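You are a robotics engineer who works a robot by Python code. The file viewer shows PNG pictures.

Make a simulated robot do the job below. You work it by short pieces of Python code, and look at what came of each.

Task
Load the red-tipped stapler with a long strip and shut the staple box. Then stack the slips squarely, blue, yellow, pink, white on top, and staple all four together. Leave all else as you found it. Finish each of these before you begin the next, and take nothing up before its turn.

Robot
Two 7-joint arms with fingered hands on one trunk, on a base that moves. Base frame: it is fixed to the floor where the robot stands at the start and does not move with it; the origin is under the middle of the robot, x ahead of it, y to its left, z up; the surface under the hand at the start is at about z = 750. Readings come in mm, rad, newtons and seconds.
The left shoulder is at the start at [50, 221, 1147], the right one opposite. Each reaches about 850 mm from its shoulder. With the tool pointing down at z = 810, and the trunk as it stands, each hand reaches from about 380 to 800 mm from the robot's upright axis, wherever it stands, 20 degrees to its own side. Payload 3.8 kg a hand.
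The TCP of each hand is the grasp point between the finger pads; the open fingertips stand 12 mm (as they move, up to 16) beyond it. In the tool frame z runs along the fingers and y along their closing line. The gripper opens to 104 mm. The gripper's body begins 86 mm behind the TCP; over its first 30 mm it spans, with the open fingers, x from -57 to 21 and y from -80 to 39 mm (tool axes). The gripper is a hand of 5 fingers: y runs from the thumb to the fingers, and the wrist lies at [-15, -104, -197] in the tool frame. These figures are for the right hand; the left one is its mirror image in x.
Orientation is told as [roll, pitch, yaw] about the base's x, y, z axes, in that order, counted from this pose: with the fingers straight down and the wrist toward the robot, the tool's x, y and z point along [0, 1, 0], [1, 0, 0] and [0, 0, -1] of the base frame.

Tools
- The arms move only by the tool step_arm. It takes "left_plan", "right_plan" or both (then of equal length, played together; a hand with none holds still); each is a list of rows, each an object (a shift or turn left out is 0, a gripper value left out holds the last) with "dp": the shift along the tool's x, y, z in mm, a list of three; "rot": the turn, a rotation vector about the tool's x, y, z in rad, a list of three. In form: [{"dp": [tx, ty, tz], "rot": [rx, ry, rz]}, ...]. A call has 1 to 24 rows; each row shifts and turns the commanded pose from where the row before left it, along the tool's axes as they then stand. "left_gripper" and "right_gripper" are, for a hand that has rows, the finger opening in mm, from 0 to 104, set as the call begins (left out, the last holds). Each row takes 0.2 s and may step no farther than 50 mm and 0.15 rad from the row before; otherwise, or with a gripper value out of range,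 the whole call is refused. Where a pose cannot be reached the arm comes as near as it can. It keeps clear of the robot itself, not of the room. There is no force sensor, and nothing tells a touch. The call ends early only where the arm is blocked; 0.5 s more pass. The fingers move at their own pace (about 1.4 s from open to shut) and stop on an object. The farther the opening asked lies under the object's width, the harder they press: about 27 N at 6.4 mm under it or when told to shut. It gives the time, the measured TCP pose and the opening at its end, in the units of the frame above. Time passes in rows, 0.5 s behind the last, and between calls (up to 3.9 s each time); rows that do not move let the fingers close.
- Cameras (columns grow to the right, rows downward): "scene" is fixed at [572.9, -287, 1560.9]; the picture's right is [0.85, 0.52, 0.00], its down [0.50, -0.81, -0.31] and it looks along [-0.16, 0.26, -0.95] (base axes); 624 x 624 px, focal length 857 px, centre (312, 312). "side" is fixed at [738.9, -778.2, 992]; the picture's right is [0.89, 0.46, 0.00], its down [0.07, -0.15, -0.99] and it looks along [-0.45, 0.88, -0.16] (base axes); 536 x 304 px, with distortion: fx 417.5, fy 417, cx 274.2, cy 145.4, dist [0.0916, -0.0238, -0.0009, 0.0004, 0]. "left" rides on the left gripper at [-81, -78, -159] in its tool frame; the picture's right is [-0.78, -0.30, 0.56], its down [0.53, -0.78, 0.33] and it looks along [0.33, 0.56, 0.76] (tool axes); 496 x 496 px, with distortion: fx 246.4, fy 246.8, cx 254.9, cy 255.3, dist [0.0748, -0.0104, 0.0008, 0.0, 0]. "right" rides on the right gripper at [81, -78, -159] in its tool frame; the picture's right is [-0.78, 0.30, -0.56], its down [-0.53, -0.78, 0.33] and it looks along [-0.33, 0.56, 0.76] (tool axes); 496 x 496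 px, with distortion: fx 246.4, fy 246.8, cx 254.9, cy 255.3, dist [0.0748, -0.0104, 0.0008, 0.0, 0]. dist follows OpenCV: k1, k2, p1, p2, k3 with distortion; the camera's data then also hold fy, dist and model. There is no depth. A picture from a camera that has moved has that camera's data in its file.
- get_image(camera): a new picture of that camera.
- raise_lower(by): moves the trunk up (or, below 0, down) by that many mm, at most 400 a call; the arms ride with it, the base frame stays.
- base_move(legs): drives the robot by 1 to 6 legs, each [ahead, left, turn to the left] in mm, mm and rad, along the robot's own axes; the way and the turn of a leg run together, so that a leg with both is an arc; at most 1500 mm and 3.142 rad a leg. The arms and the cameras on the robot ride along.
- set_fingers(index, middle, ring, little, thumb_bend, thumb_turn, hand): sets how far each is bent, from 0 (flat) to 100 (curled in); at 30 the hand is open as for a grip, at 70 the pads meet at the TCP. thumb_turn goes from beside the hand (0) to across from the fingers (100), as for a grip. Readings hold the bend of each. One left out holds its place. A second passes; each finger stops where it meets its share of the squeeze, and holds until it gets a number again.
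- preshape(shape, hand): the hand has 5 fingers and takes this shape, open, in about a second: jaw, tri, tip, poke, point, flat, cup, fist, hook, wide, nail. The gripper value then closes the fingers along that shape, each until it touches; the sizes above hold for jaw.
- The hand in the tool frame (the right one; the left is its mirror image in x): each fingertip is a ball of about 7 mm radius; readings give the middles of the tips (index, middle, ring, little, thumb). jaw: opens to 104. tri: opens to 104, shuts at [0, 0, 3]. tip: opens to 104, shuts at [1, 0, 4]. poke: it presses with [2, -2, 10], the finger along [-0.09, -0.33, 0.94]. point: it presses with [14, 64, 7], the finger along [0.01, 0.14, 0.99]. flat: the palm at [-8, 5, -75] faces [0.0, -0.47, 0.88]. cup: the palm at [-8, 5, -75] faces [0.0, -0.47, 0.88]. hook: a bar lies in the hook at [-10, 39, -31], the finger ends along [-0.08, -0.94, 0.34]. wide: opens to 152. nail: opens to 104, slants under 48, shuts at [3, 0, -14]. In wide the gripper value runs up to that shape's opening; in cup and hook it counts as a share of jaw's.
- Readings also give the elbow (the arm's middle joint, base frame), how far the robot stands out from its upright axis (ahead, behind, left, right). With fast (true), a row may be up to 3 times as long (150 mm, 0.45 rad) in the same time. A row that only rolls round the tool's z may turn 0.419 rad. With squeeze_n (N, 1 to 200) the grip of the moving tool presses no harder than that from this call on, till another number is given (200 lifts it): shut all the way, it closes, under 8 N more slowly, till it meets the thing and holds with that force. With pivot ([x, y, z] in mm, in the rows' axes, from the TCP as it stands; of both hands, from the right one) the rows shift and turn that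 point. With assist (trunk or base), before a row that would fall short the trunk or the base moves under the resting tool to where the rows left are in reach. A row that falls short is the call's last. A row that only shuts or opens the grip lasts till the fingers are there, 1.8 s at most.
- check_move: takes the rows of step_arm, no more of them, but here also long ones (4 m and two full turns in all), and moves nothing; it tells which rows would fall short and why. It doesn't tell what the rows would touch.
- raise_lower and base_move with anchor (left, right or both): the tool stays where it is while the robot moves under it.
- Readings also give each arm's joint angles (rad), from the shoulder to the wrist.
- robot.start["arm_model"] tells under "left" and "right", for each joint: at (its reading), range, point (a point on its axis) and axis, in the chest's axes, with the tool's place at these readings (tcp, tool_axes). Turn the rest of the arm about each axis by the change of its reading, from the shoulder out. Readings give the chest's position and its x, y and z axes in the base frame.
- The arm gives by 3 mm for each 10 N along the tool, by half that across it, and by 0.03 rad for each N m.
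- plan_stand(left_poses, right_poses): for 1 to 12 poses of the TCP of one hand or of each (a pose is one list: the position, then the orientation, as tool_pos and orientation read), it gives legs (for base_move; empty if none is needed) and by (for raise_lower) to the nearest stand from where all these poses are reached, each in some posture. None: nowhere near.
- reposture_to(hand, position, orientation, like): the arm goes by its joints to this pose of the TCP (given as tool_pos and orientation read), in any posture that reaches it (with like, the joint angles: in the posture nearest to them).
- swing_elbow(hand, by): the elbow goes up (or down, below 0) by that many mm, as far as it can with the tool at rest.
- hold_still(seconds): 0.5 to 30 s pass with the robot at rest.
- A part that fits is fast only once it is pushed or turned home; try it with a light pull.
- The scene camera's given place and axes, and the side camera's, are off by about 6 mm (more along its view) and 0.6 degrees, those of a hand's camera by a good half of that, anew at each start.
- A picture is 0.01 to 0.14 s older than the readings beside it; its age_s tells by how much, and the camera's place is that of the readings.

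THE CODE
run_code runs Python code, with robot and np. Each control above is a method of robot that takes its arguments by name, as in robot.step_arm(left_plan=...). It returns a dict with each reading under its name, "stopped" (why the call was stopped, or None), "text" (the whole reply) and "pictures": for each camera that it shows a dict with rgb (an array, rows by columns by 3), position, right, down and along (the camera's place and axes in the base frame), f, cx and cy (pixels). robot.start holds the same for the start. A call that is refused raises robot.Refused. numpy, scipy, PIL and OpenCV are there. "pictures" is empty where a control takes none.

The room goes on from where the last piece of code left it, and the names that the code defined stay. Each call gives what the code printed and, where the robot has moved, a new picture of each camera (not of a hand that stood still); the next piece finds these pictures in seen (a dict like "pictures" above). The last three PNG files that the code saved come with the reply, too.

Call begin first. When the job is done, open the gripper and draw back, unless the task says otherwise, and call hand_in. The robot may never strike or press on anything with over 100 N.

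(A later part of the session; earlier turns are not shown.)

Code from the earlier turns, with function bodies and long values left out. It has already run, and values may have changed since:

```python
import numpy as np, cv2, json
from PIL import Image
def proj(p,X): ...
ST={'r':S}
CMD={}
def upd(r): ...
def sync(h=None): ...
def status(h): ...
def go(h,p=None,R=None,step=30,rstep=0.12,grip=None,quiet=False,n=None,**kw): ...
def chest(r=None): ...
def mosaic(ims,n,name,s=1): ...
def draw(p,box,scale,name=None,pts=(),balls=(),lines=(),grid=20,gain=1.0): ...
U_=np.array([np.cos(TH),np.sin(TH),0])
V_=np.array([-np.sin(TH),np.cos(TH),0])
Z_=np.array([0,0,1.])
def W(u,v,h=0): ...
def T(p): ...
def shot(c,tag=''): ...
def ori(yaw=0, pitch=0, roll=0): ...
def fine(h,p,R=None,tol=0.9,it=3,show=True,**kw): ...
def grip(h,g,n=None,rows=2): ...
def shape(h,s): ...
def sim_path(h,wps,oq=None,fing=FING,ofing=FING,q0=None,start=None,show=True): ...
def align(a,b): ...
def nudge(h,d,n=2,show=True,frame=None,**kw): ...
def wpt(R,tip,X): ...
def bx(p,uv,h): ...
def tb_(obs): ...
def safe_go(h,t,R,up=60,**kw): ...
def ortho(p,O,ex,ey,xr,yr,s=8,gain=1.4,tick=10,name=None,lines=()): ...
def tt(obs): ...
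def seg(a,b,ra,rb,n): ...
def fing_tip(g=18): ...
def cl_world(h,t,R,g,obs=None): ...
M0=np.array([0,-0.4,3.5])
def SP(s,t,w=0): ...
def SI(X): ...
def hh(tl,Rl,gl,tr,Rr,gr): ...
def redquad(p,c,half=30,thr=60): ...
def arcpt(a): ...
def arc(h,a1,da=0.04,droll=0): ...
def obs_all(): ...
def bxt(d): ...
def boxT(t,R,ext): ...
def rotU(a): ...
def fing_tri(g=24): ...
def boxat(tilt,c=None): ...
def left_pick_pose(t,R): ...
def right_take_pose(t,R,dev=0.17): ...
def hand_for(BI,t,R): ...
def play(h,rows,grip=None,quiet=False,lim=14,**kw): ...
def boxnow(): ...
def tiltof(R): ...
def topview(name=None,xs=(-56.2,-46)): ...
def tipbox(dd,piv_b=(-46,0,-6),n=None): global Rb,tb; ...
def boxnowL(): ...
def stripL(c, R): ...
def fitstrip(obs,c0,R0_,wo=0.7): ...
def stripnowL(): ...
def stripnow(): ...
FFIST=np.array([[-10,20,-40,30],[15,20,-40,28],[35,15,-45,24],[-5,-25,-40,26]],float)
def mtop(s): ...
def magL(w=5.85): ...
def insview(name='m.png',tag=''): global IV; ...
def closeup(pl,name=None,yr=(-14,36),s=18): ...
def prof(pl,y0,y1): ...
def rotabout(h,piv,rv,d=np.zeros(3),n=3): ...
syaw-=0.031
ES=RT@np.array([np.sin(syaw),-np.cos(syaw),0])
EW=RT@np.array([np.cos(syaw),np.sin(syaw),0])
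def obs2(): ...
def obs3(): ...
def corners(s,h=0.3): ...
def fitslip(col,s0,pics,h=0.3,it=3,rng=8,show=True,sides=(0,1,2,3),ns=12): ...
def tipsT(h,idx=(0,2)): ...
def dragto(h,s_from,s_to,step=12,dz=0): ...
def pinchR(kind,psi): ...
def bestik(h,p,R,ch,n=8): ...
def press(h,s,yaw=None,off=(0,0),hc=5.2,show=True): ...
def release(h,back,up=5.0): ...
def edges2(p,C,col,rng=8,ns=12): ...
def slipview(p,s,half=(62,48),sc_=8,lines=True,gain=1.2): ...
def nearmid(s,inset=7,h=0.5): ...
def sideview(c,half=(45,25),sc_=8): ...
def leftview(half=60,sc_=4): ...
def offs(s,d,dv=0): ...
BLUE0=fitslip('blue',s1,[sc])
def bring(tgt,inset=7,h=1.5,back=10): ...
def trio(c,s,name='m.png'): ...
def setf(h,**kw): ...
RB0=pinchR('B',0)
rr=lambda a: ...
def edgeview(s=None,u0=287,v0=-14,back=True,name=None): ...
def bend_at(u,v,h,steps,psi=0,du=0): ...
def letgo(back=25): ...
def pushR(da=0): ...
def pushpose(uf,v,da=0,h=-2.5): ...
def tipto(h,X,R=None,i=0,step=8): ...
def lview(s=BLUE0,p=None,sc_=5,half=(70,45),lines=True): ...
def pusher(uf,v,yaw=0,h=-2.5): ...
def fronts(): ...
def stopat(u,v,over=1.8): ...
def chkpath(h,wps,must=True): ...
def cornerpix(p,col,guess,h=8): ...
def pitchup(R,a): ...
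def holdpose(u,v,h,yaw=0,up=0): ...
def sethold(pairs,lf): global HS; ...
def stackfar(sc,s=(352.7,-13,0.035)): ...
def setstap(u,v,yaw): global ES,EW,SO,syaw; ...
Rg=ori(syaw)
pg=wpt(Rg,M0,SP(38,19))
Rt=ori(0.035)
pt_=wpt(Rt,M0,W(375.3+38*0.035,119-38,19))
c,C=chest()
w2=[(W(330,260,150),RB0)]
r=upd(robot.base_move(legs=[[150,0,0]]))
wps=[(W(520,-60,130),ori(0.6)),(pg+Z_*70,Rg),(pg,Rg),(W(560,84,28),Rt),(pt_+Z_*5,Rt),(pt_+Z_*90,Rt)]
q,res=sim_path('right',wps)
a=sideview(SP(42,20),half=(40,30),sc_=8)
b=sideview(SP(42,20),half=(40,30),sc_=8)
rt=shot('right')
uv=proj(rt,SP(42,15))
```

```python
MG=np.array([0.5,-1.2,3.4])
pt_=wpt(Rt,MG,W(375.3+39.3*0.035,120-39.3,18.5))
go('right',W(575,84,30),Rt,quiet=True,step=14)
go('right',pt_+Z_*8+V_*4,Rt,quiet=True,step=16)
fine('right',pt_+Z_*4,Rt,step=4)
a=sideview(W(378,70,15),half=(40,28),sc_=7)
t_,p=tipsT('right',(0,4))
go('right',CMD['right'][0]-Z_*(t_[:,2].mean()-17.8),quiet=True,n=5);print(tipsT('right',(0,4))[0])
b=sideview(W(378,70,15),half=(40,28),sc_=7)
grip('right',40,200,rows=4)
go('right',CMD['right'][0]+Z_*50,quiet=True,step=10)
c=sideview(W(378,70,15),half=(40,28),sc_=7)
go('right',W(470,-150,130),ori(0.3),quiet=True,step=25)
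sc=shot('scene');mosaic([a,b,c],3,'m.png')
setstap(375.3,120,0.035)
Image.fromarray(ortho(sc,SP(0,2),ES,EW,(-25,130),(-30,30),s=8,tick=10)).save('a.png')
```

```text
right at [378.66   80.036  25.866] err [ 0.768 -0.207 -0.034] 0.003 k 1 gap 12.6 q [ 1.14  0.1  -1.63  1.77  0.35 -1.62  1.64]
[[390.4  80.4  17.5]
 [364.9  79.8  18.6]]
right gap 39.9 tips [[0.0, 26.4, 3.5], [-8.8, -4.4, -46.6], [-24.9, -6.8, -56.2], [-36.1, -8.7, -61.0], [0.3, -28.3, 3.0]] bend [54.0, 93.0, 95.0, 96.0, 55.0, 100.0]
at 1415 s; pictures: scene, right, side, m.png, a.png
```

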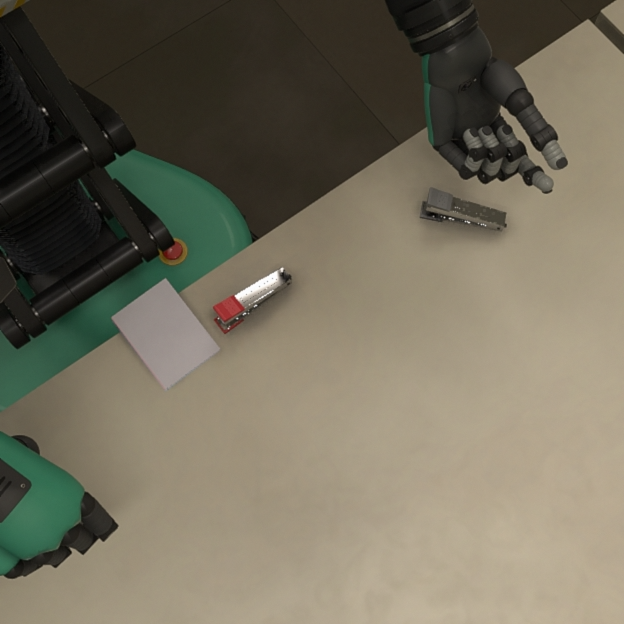

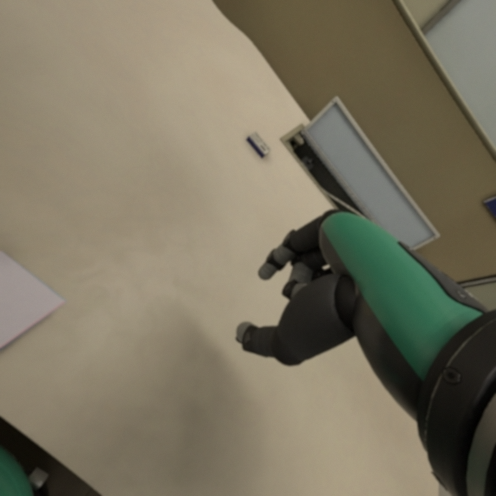

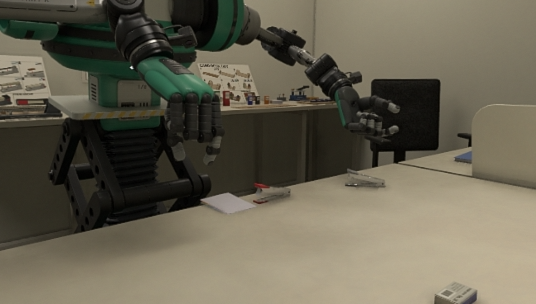

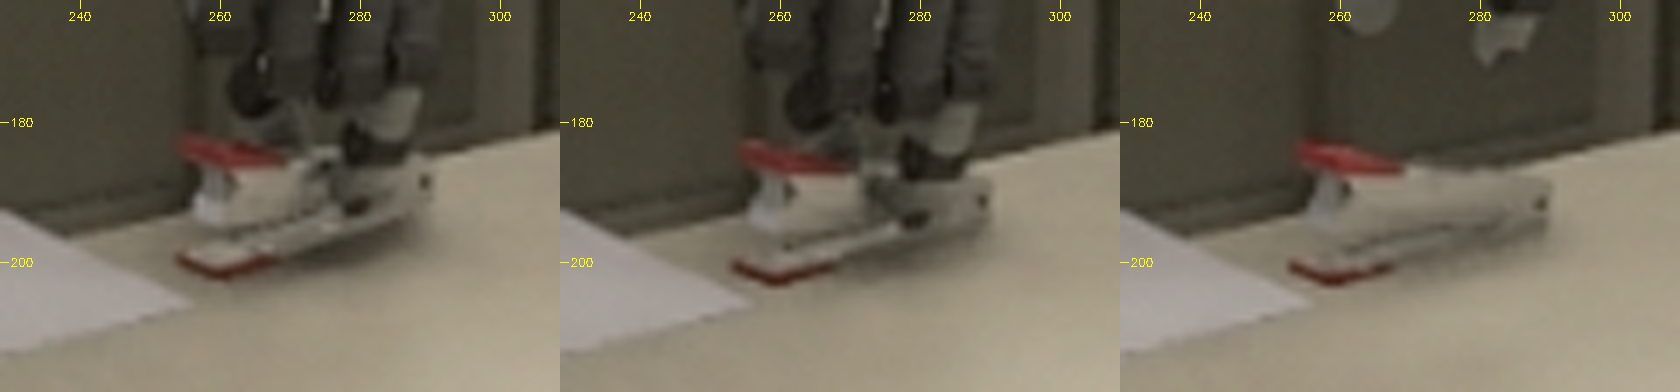

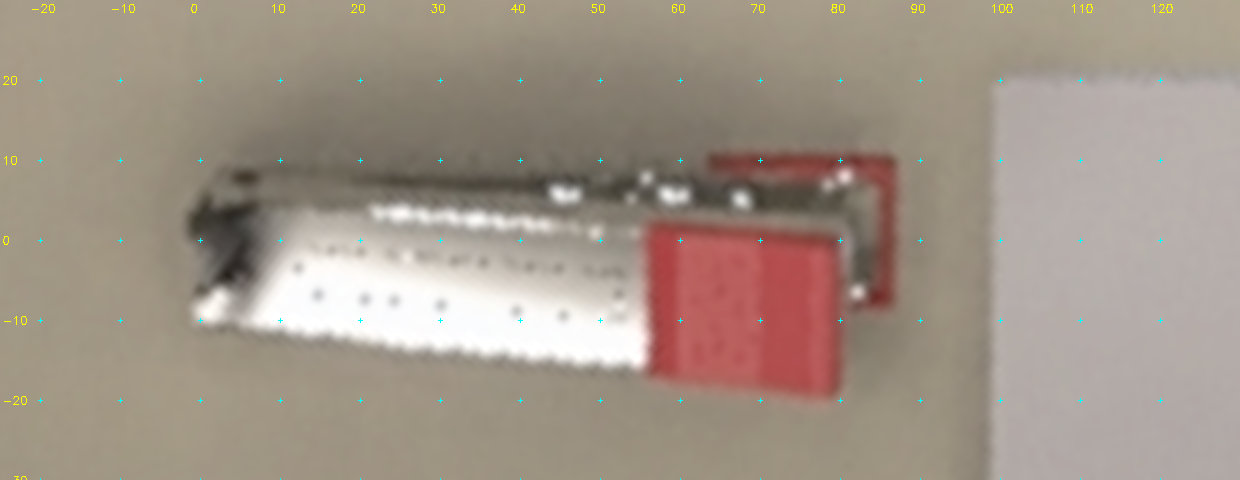

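```python
setstap(376.5,117.8,0.033)
r=upd(robot.base_move(legs=[[-150,0,0]]));sync();print(r['stopped'],r['robot x, y, heading'],T(chest()[0]))
r=shape('right','fist');print(r['right_fingertips'],r['right_bend'])
w2=[(W(290,230,90),RB0),(W(262,120,30),RB0)];chkpath('left',w2)
w3=[(W(450,-110,70),ori(0.3))];chkpath('right',w3)
go('right',*w3[0],quiet=True,step=25)
for p,R in w2: go('left',p,R,quiet=True,step=20)
status('left');status('right')
rt=shot('right');sd=shot('side');lf=shot('left');t,Rm=rt['est']
uv=proj(sd,t);a=draw(sd,(int(uv[0])-40,int(uv[1])-55,int(uv[0])+50,int(uv[1])+15),9,gain=1.7)
uv=proj(lf,t);print(uv);b=draw(rt,(230,190,390,370),4,gain=1.7)
mosaic([a,b],2,'m.png');Image.fromarray(lf['rgb']).resize((992,992),Image.LANCZOS).save('a.png')
```

```text
None [-166.1, 17.6, -0.382] [-151.174  -49.76   403.4  ]
[[5.1, -4.7, -57.7], [-9.1, -7.2, -56.4], [-24.8, -10.9, -57.0], [-38.1, -11.8, -62.7], [20.4, 19.8, -18.7]] [99.0, 99.0, 96.0, 96.0, 87.0, 65.0]
5 every row is in reach
3 every row is in reach
left t 1424.0 pos [290.9   9.7 779.5] ori [-2.16   1.566  0.591] err [ 2.914 -0.683  0.   ] [ 0.003 -0.004  0.003] gap 24.2 q [-0.14  0.7  -0.65  2.24 -0.46 -1.01 -2.05] stop None
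right t 1424.0 pos [ 376.3 -275.3  818.1] ori [ 0.002 -0.001 -0.093] err [ 2.858 -1.181 -1.4  ] [ 0.002 -0.001  0.   ] gap 0.0 q [ 1.33  0.57 -1.42  1.5   0.82 -0.99  0.78] stop None
[215.005 419.488]
at 1424 s; pictures: scene, right, left, side, m.png, a.png
```

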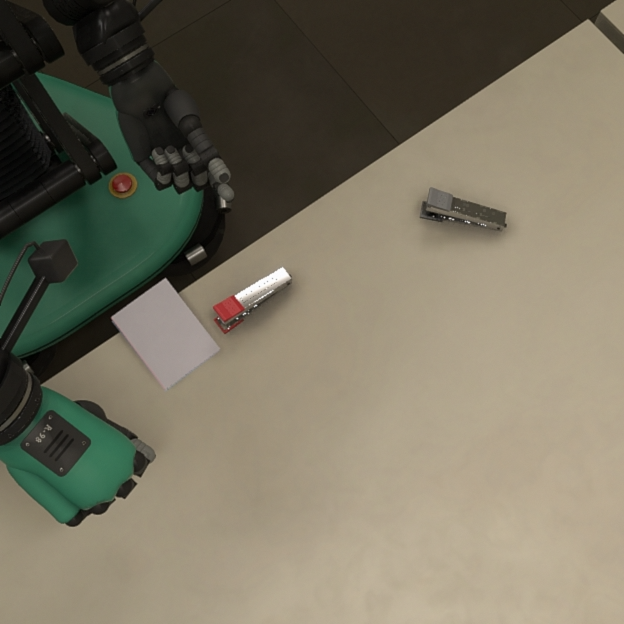

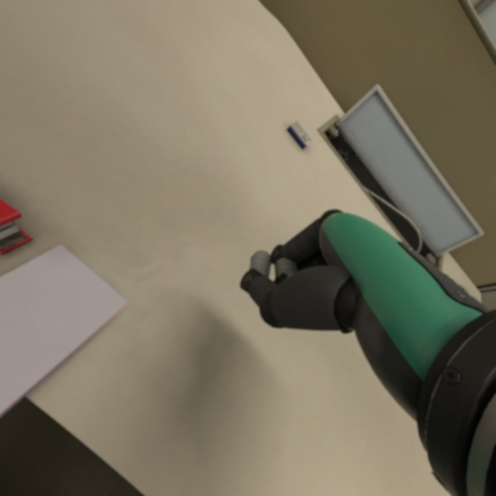

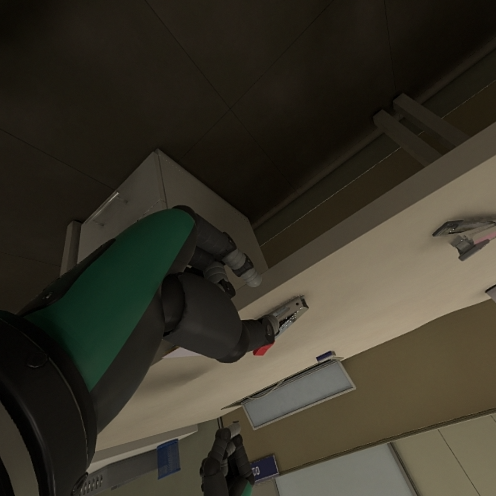

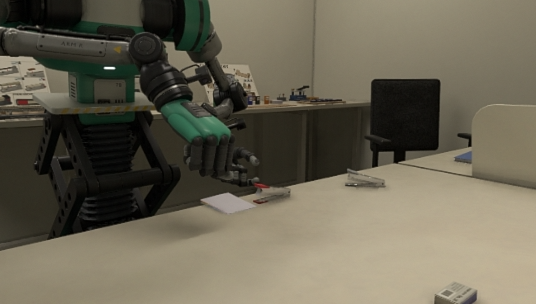

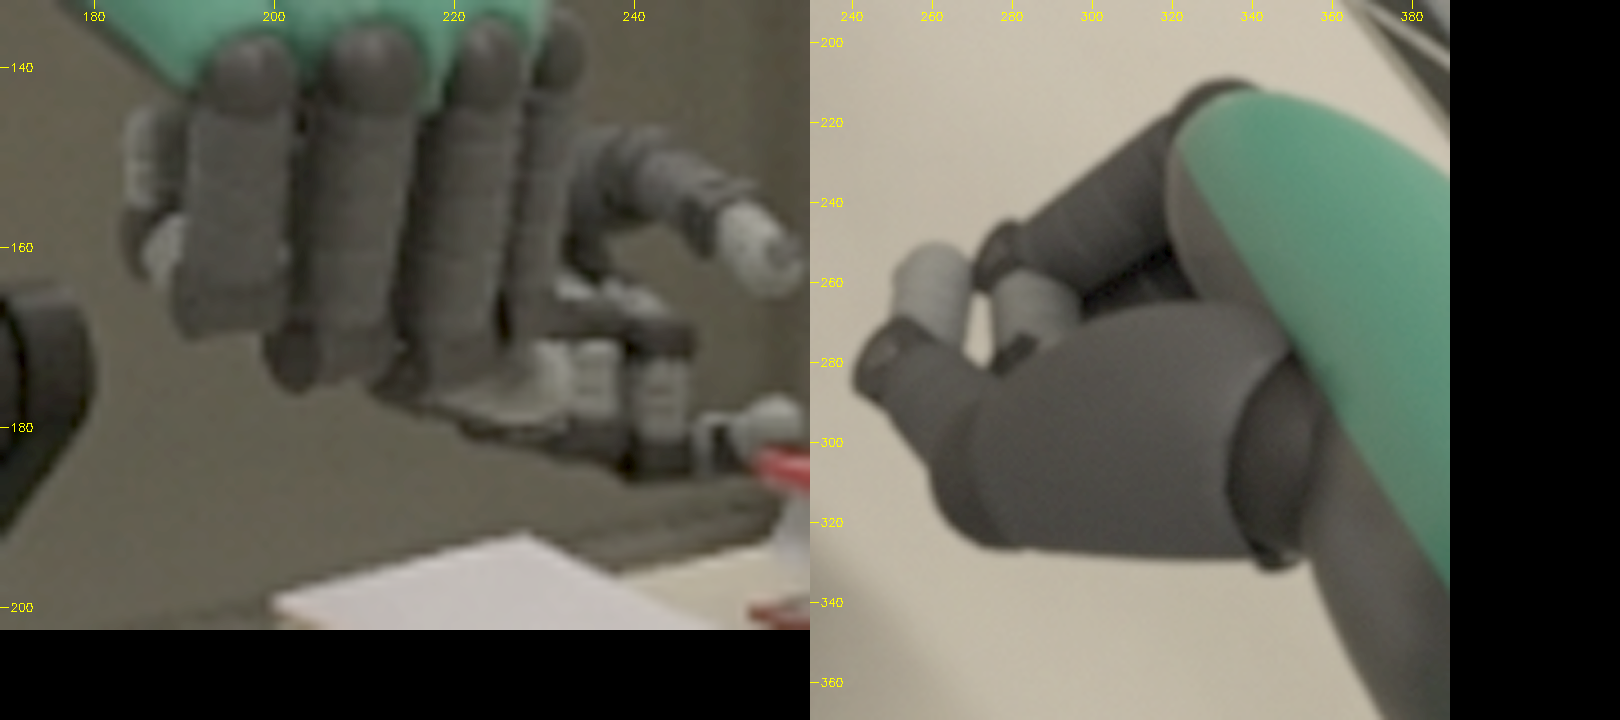

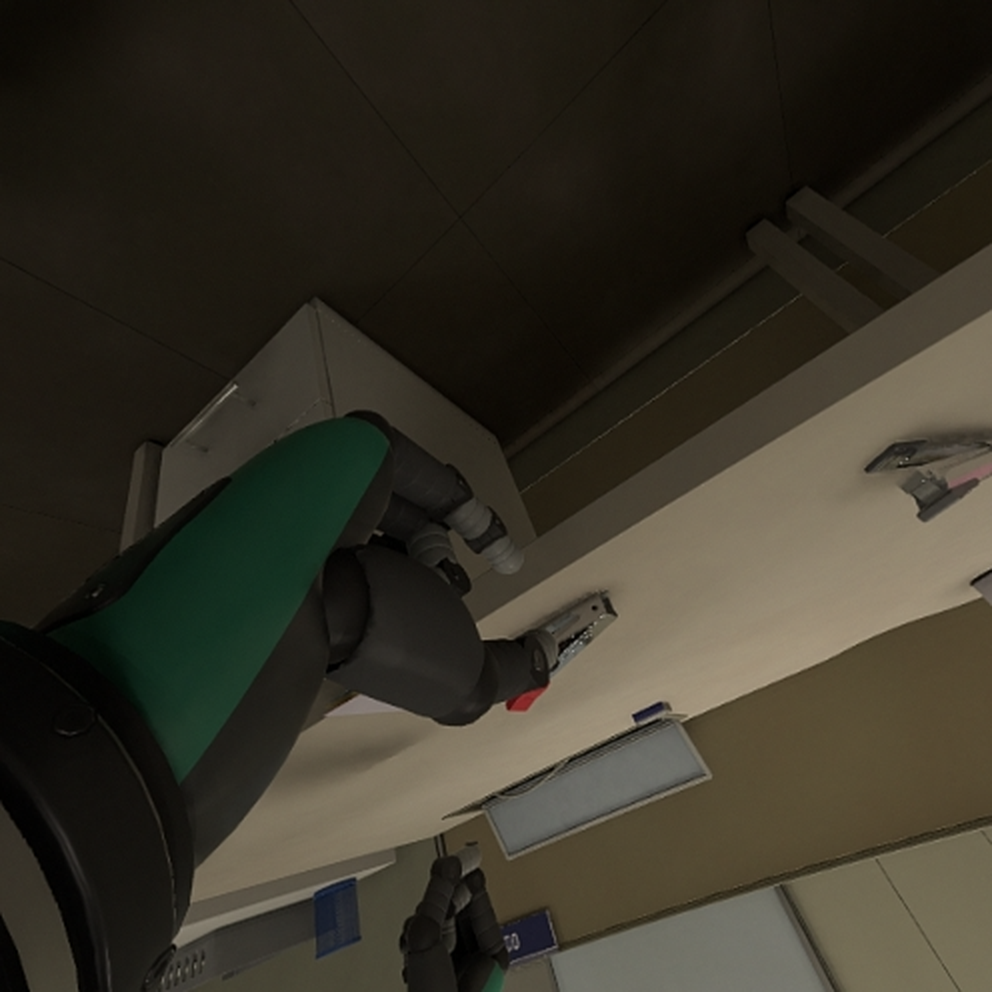

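```python
print(setf('right',thumb_bend=35,thumb_turn=25).tolist())
print(setf('right',index=100,middle=100,ring=100,little=100).tolist())
ims=[];FV=[]
for yw in (1.02,-0.55):
    w3=[(W(470,-130,55),ori(yw))];chkpath('right',w3);go('right',*w3[0],quiet=True,step=25)
    rt=shot('right');t,Rm=rt['est'];sd=shot('side');FV.append((sd,t,Rm))
    if yw>0: ims.append(ortho(sd,t+Rm@np.array([-10,0,0]),Rm[:,1],-Rm[:,2],(-60,60),(-10,90),s=7,gain=1.7,tick=10))
    else: ims.append(ortho(sd,t+Rm@np.array([0,22,0]),Rm[:,0],-Rm[:,2],(-65,55),(-10,90),s=7,gain=1.7,tick=10))
mosaic(ims,2,'m.png');print(ST['r']['right_fingertips'])
```

```text
[[5.1, -4.8, -57.9], [-9.9, -7.0, -57.4], [-24.6, -10.0, -62.2], [-36.7, -9.3, -66.7], [64.9, -50.1, -15.2]]
[[5.1, -4.8, -57.9], [-9.9, -7.0, -57.4], [-24.6, -10.0, -62.2], [-36.7, -9.3, -66.7], [95.0, -38.6, -45.1]]
3 every row is in reach
6 every row is in reach
[[5.1, -4.8, -57.9], [-9.9, -7.0, -57.4], [-24.6, -10.0, -62.2], [-36.7, -9.3, -66.7], [96.0, -39.1, -44.9]]
at 1431 s; pictures: scene, right, left, side, m.png
```

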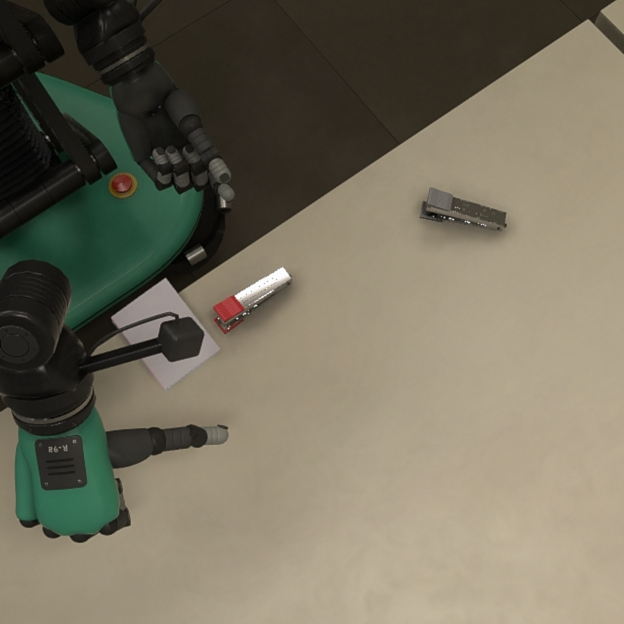

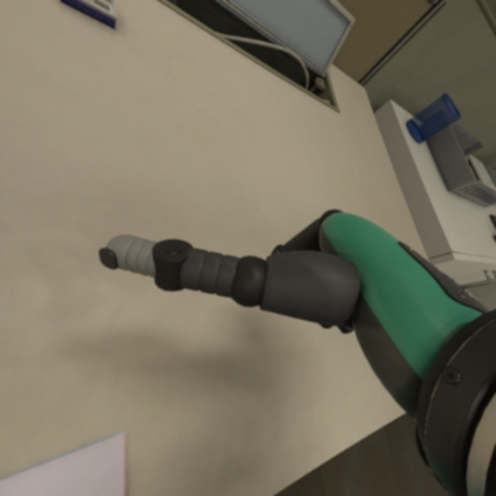

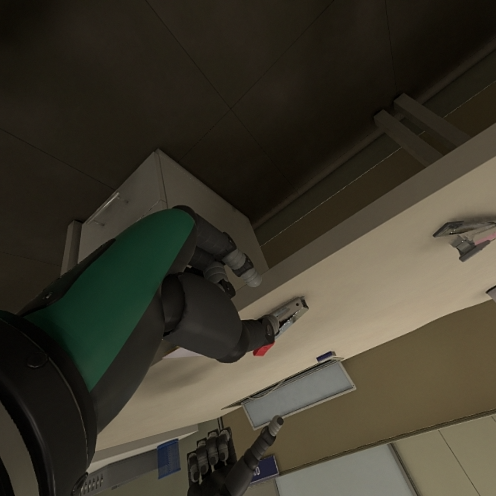

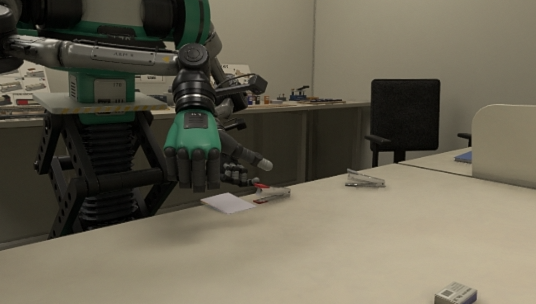

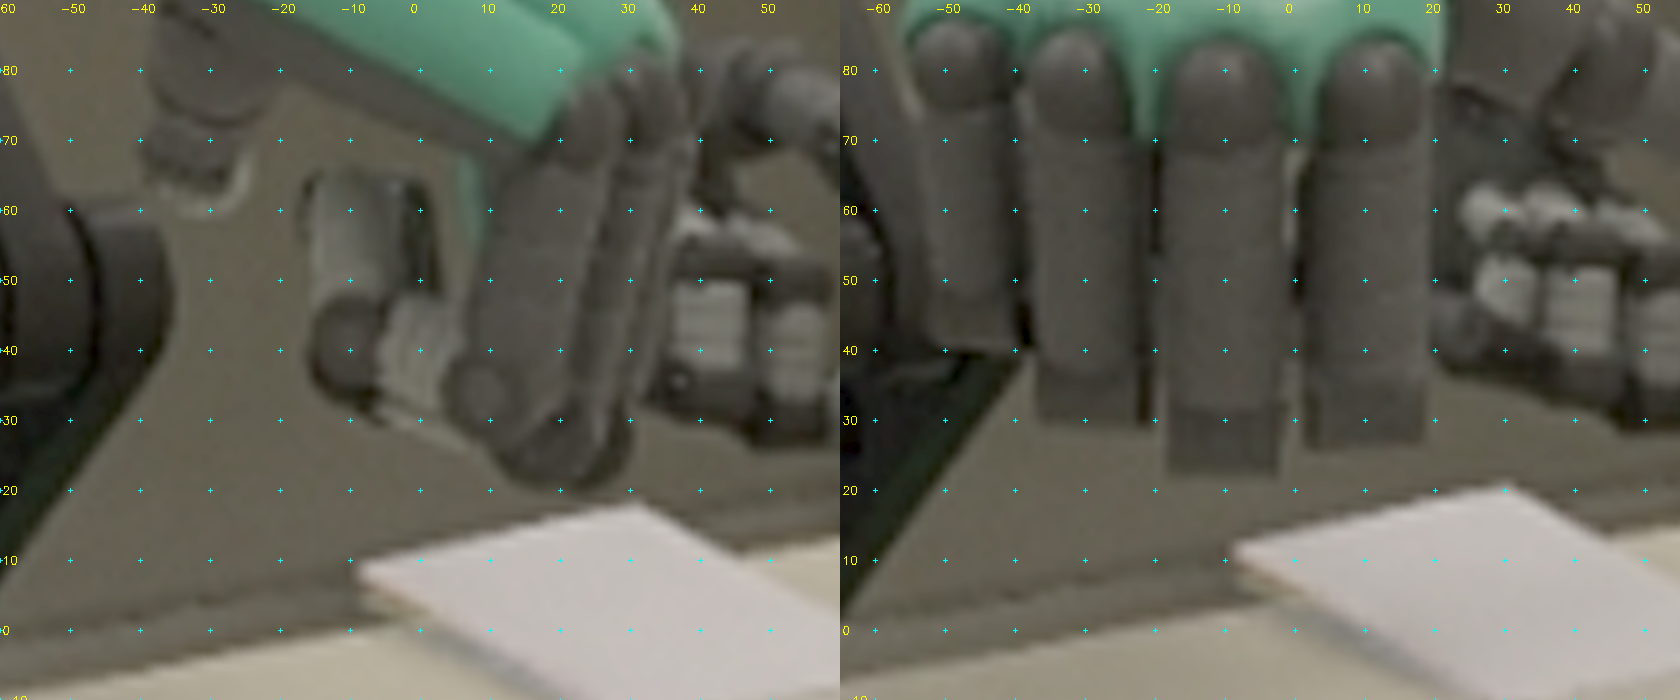

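```python
go('right',W(470,-130,70),ori(0.3),quiet=True,step=25)
setf('right',thumb_bend=0,thumb_turn=0);upd(robot.hold_still(seconds=0.8));print(ST['r']['right_fingertips'])
KN=np.array([-10,21.5,-30.3]);RK=ori(np.pi/2+syaw)
def kpose(s,t,w=0): return wpt(RK,KN,SP(s,t,w))
wps=[(kpose(170,75),RK),(kpose(70,70),RK),(kpose(70,50),RK),(kpose(73,15),RK)]
chkpath('right',wps);q,res=sim_path('right',wps,fing=FFIST)
go('right',*wps[0],quiet=True,step=25);go('right',*wps[1],quiet=True,step=20)
fine('right',*wps[2],step=6)
lf=shot('left');sd=shot('side');rt=shot('right')
uv=proj(lf,SP(70,35));a=draw(lf,(int(uv[0])-50,int(uv[1])-50,int(uv[0])+50,int(uv[1])+50),6,gain=1.6)
uv=proj(rt,SP(70,20));c=draw(rt,(int(uv[0])-60,int(uv[1])-60,int(uv[0])+60,int(uv[1])+60),5,gain=1.6)
mosaic([a,sideview(SP(70,35),half=(30,30),sc_=10),c],3,'m.png')
```

```text
[[5.1, -4.8, -57.9], [-9.9, -7.0, -57.4], [-24.6, -10.0, -62.2], [-36.7, -9.3, -66.7], [107.0, -46.2, -88.9]]
9 every row is in reach
  leg: ikerr 0.0 0.000 margin 0.84 clear 161 h 55 [ 1.13  0.47 -1.14  1.3   1.57 -1.17 -0.99]
  leg: ikerr 0.0 0.000 margin 0.61 clear 82 h 50 [ 1.14  0.21 -1.15  1.14  1.44 -1.13 -0.89]
  leg: ikerr 0.0 0.000 margin 0.59 clear 75 h 30 [ 1.11  0.19 -1.13  1.1   1.42 -1.12 -0.93]
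  leg: ikerr 0.0 0.000 margin 0.55 clear 72 h -5 [ 1.06  0.15 -1.12  1.01  1.4  -1.08 -1.01]
right at [370.273  26.044  19.626] err [ 0.748  0.024 -0.074] 0.003 k 1 gap 98.7 q [ 1.27  0.24 -1.42  1.1   1.68 -0.97 -0.93]
at 1442 s; pictures: scene, right, side, m.png
```

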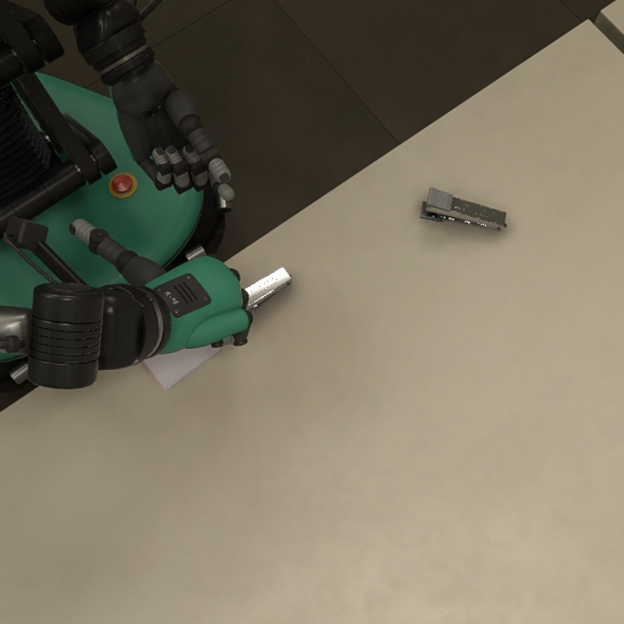

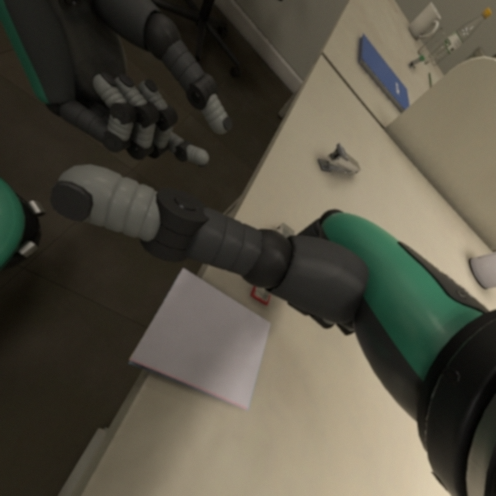

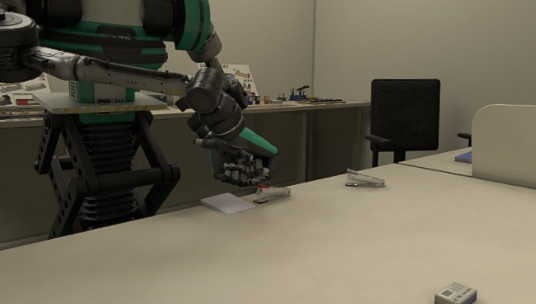

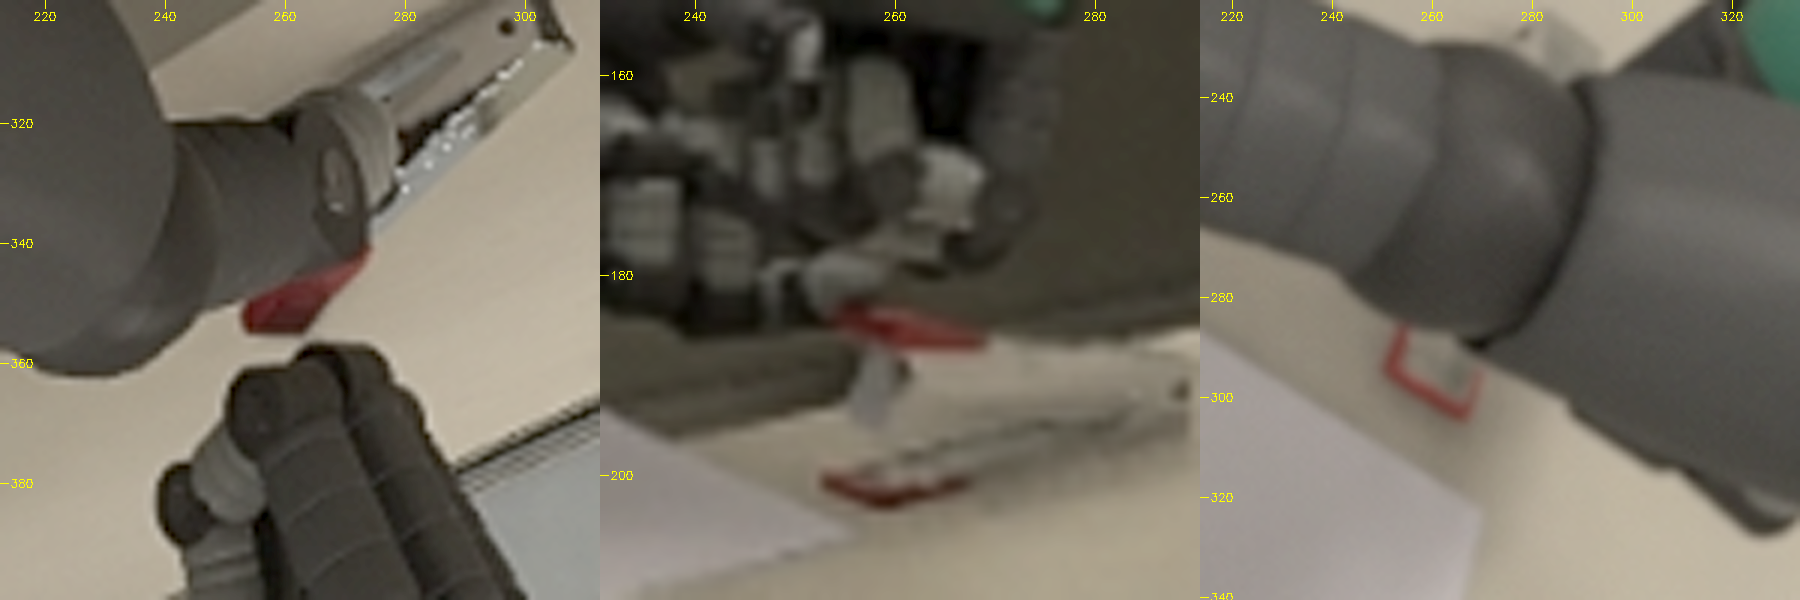

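```python
t,Rm=rt['est']
def mark(p,box,s,pts,gain=1.6):
    im=np.array(draw(p,box,s,gain=gain)).copy()
    for X,col in pts:
        uv=proj(p,X);cv2.drawMarker(im,(int((uv[0]-box[0]+0.5)*s),int((uv[1]-box[1]+0.5)*s)),col,cv2.MARKER_CROSS,9,1)
    return im
pts=[(t+Rm@(KN+[dx,0,8.5]),(0,255,0)) for dx in(-8,8)]+[(SP(s,tt,w),(255,255,0)) for s,tt in((57,28),(81,35)) for w in(-9,9)]
mosaic([mark(lf,(235,325,295,385),12,pts),mark(sd,(240,160,285,205),16,pts)],2,'m.png')
go('right',kpose(70,85),RK,quiet=True,step=12)
go('right',kpose(240,95,70),RK,quiet=True,step=22)
setf('right',thumb_bend=85,thumb_turn=0);upd(robot.hold_still(seconds=1.0));print(ST['r']['right_fingertips'])
```

```text
[[5.1, -4.8, -57.9], [-9.9, -7.0, -57.4], [-24.6, -10.0, -62.2], [-36.7, -9.3, -66.7], [67.9, 34.3, -54.4]]
at 1447 s; pictures: scene, right, side, m.png
```

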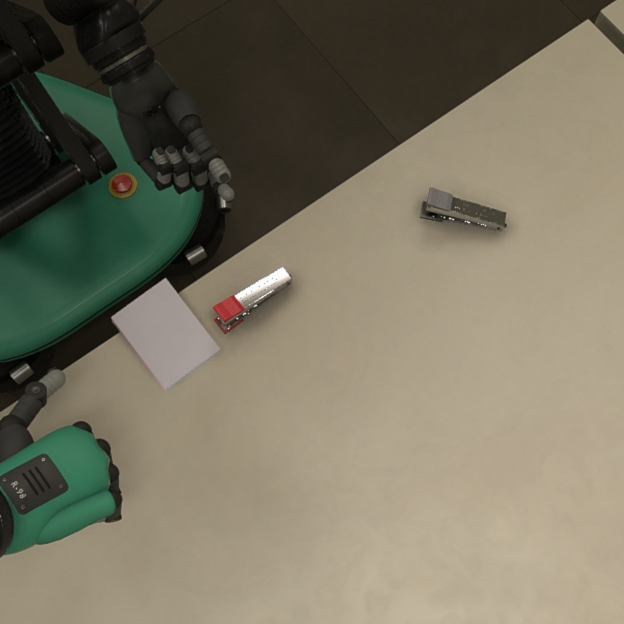

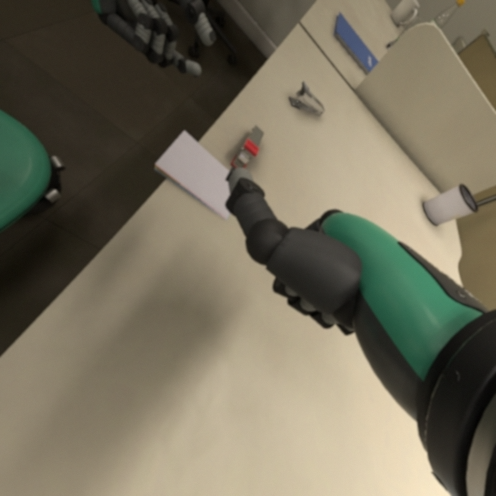

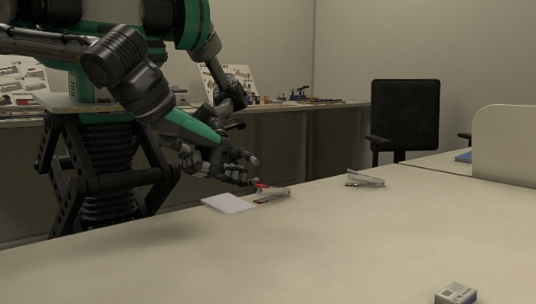

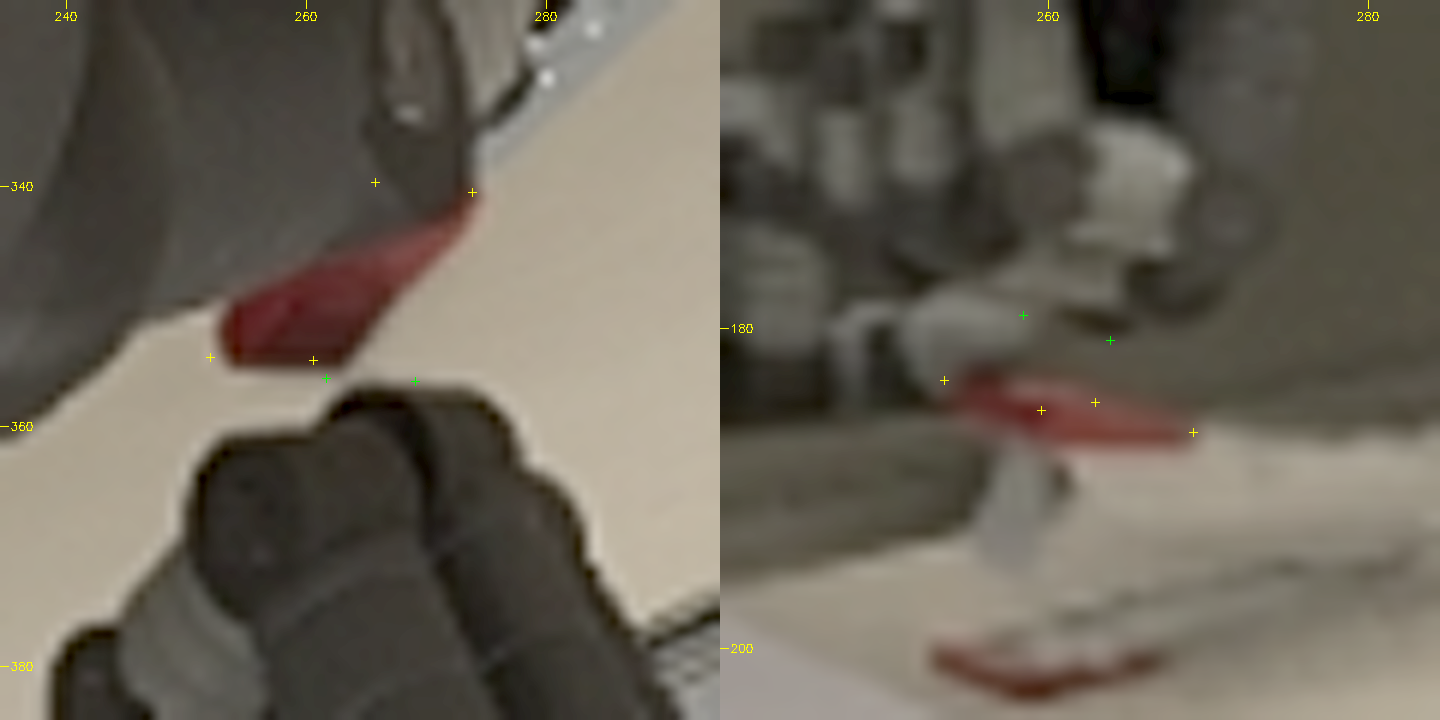

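```python
w2=[(W(262,-14,10),RB0),(W(270,-89,-60),RB0),(W(297,-92,-64),RB0)];chkpath('left',w2);q,res=sim_path('left',w2,ofing=FFIST)
go('left',W(262,-14,10),RB0,quiet=True,step=20)
p,im=edgeview(u0=305);im=ortho(p,W(307.5,-14,0),-V_,Z_,(-45,45),(-10,20),s=16,gain=1.5,tick=5);Image.fromarray(im).save('a.png')
sc=shot('scene');ST0=sc;Image.fromarray(slipview(sc,BLUE0,half=(62,50),sc_=7,lines=False)).save('m.png')
```

```text
6 every row is in reach
  leg: ikerr 0.0 0.000 margin 0.31 clear 176 h -41 [ 0.14  0.39 -1.04  1.98 -0.65 -1.23 -1.94]
  leg: ikerr 0.0 0.000 margin 0.55 clear 174 h -111 [ 0.25  0.15 -1.17  1.55 -0.75 -1.16 -1.75]
  leg: ikerr 0.0 0.000 margin 0.52 clear 165 h -115 [ 0.32  0.12 -1.17  1.47 -0.7  -1.13 -1.74]
at 1455 s; pictures: scene, left, side, a.png, m.png
```

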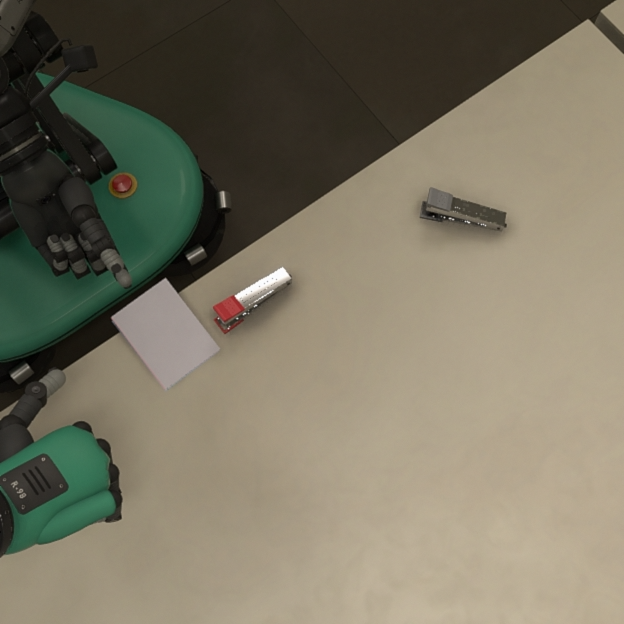

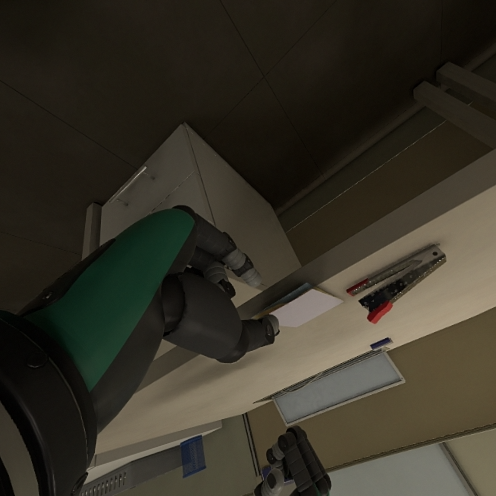

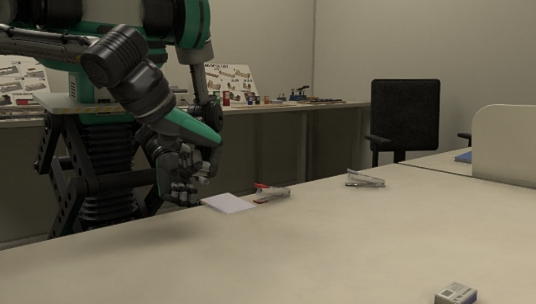

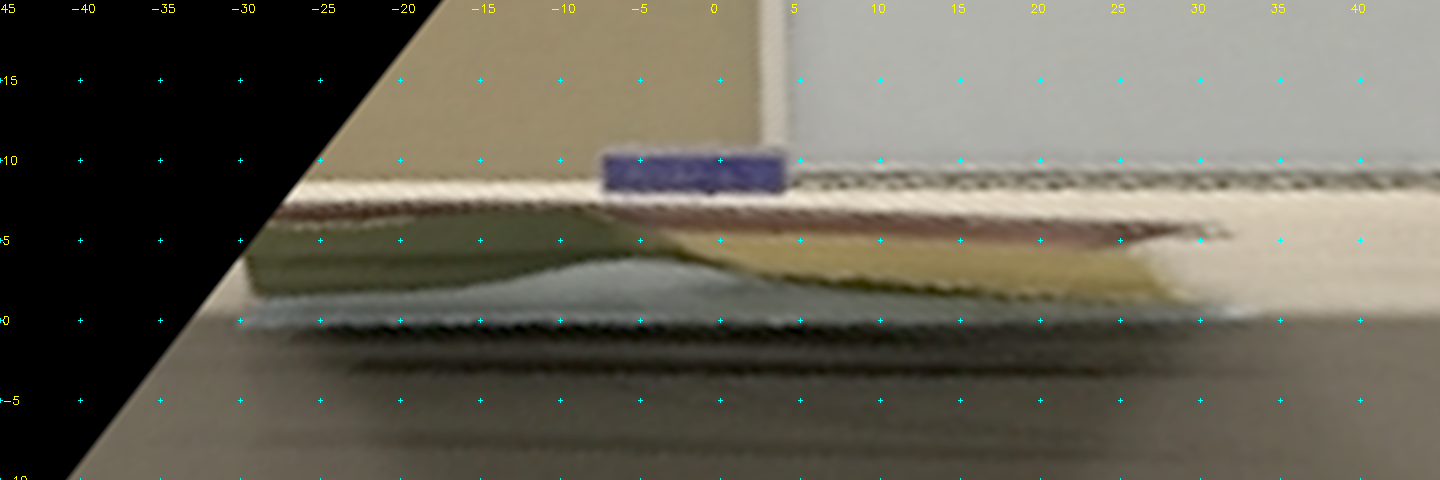

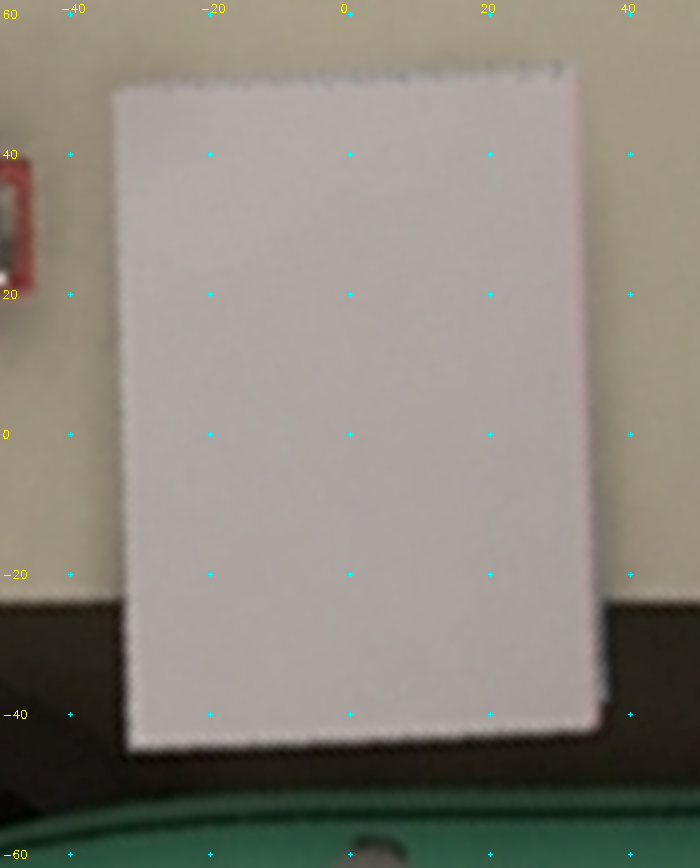

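```python
RPn=pitchup(pinchR('B',0.035),-0.04)
pp=wpt(RPn,M0,W(313.0,-20,3.5))
fine('left',pp-U_*25,RPn,step=6,show=False)
grip('left',21,200,rows=3)
fine('left',pp-U_*1.0,RPn,step=3,tol=0.8)
t_,p=tipsT('left',(0,4));print(t_)
if t_[0,0]<312.3: go('left',CMD['left'][0]+U_*(313.2-t_[0,0]),quiet=True,n=2);t_,p=tipsT('left',(0,4));print(t_)
a=leftview(45,6);sc=shot('scene')
mosaic([a,slipview(sc,BLUE0,half=(62,50),sc_=5,lines=False),sideview(W(340,-12,0),half=(36,24),sc_=8)],3,'m.png')
```

```text
left gap 20.9 tips [[0.3, 15.4, 3.2], [9.1, -4.0, -48.3], [24.7, -6.5, -56.4], [35.3, -7.6, -62.0], [-0.1, -15.6, 3.5]] bend [63.0, 93.0, 95.0, 96.0, 63.0, 100.0]
left at [308.843 -20.272   2.862] err [ 0.354 -0.149 -0.378] 0.004 k 1 gap 22.6 q [ 0.15  0.23 -0.89  1.86 -0.59 -1.18 -2.09]
[[311.9 -20.2 -14.6]
 [312.7 -20.6  20.8]]
[[312.8 -20.4 -14.4]
 [313.6 -20.8  21. ]]
at 1461 s; pictures: scene, left, side, m.png
```

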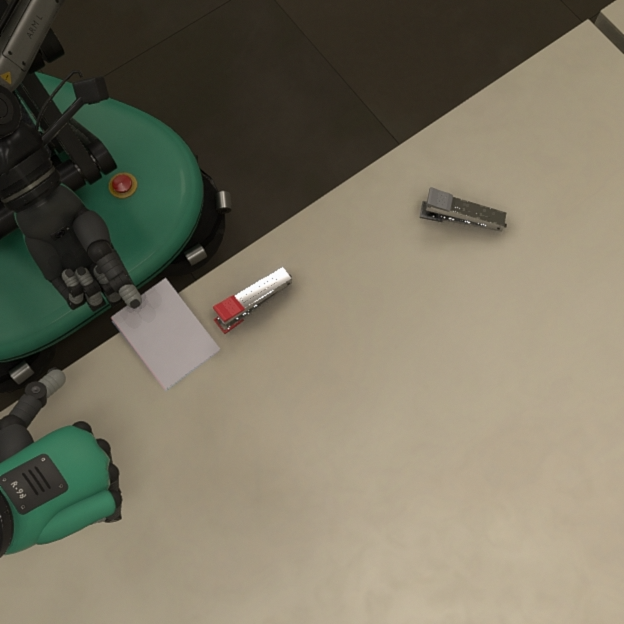

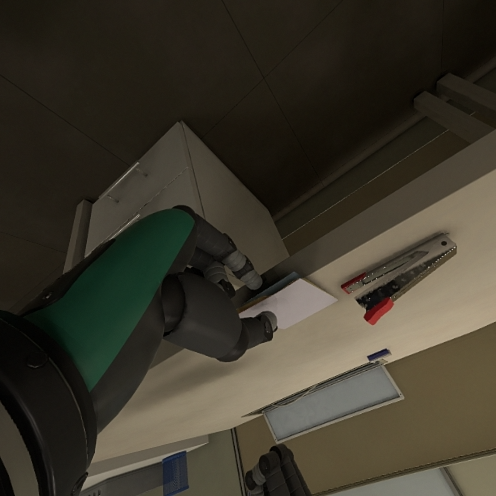

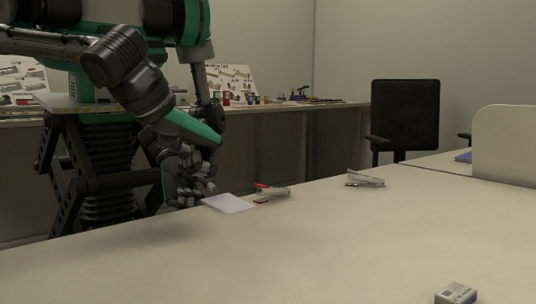

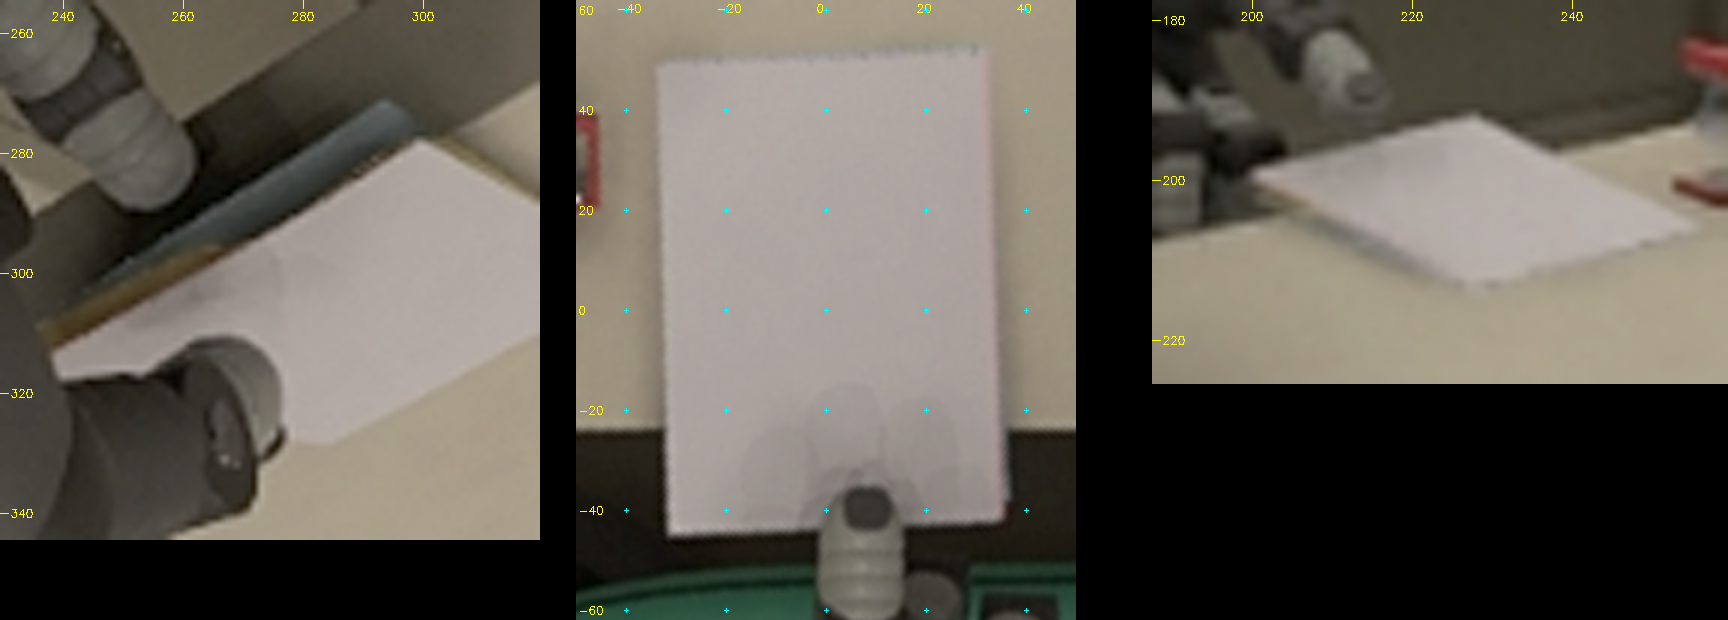

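```python
r=grip('left',0,4,rows=9);upd(robot.hold_still(seconds=0.6));print(ST['r']['left_fingertips'],ST['r']['left_finger_gap'])
a=leftview(45,6);sc=shot('scene');print(tipsT('left',(0,4))[0])
mosaic([a,slipview(sc,BLUE0,half=(62,50),sc_=6,lines=False),sideview(W(340,-12,0),half=(36,24),sc_=8)],3,'m.png')
```

```text
left gap 0.0 tips [[-1.1, 6.0, 3.9], [9.2, -4.2, -55.2], [25.1, -5.8, -61.6], [36.1, -7.1, -67.4], [-0.5, -6.7, 3.7]] bend [68.0, 98.0, 100.0, 100.0, 70.0, 100.0]
[[-1.1, 6.0, 3.9], [9.2, -4.2, -55.2], [25.1, -5.8, -61.6], [36.1, -7.1, -67.4], [-0.5, -6.7, 3.7]] 0.0
[[313.3 -19.4  -3.2]
 [313.7 -20.    9.5]]
at 1465 s; pictures: scene, left, side, m.png
```

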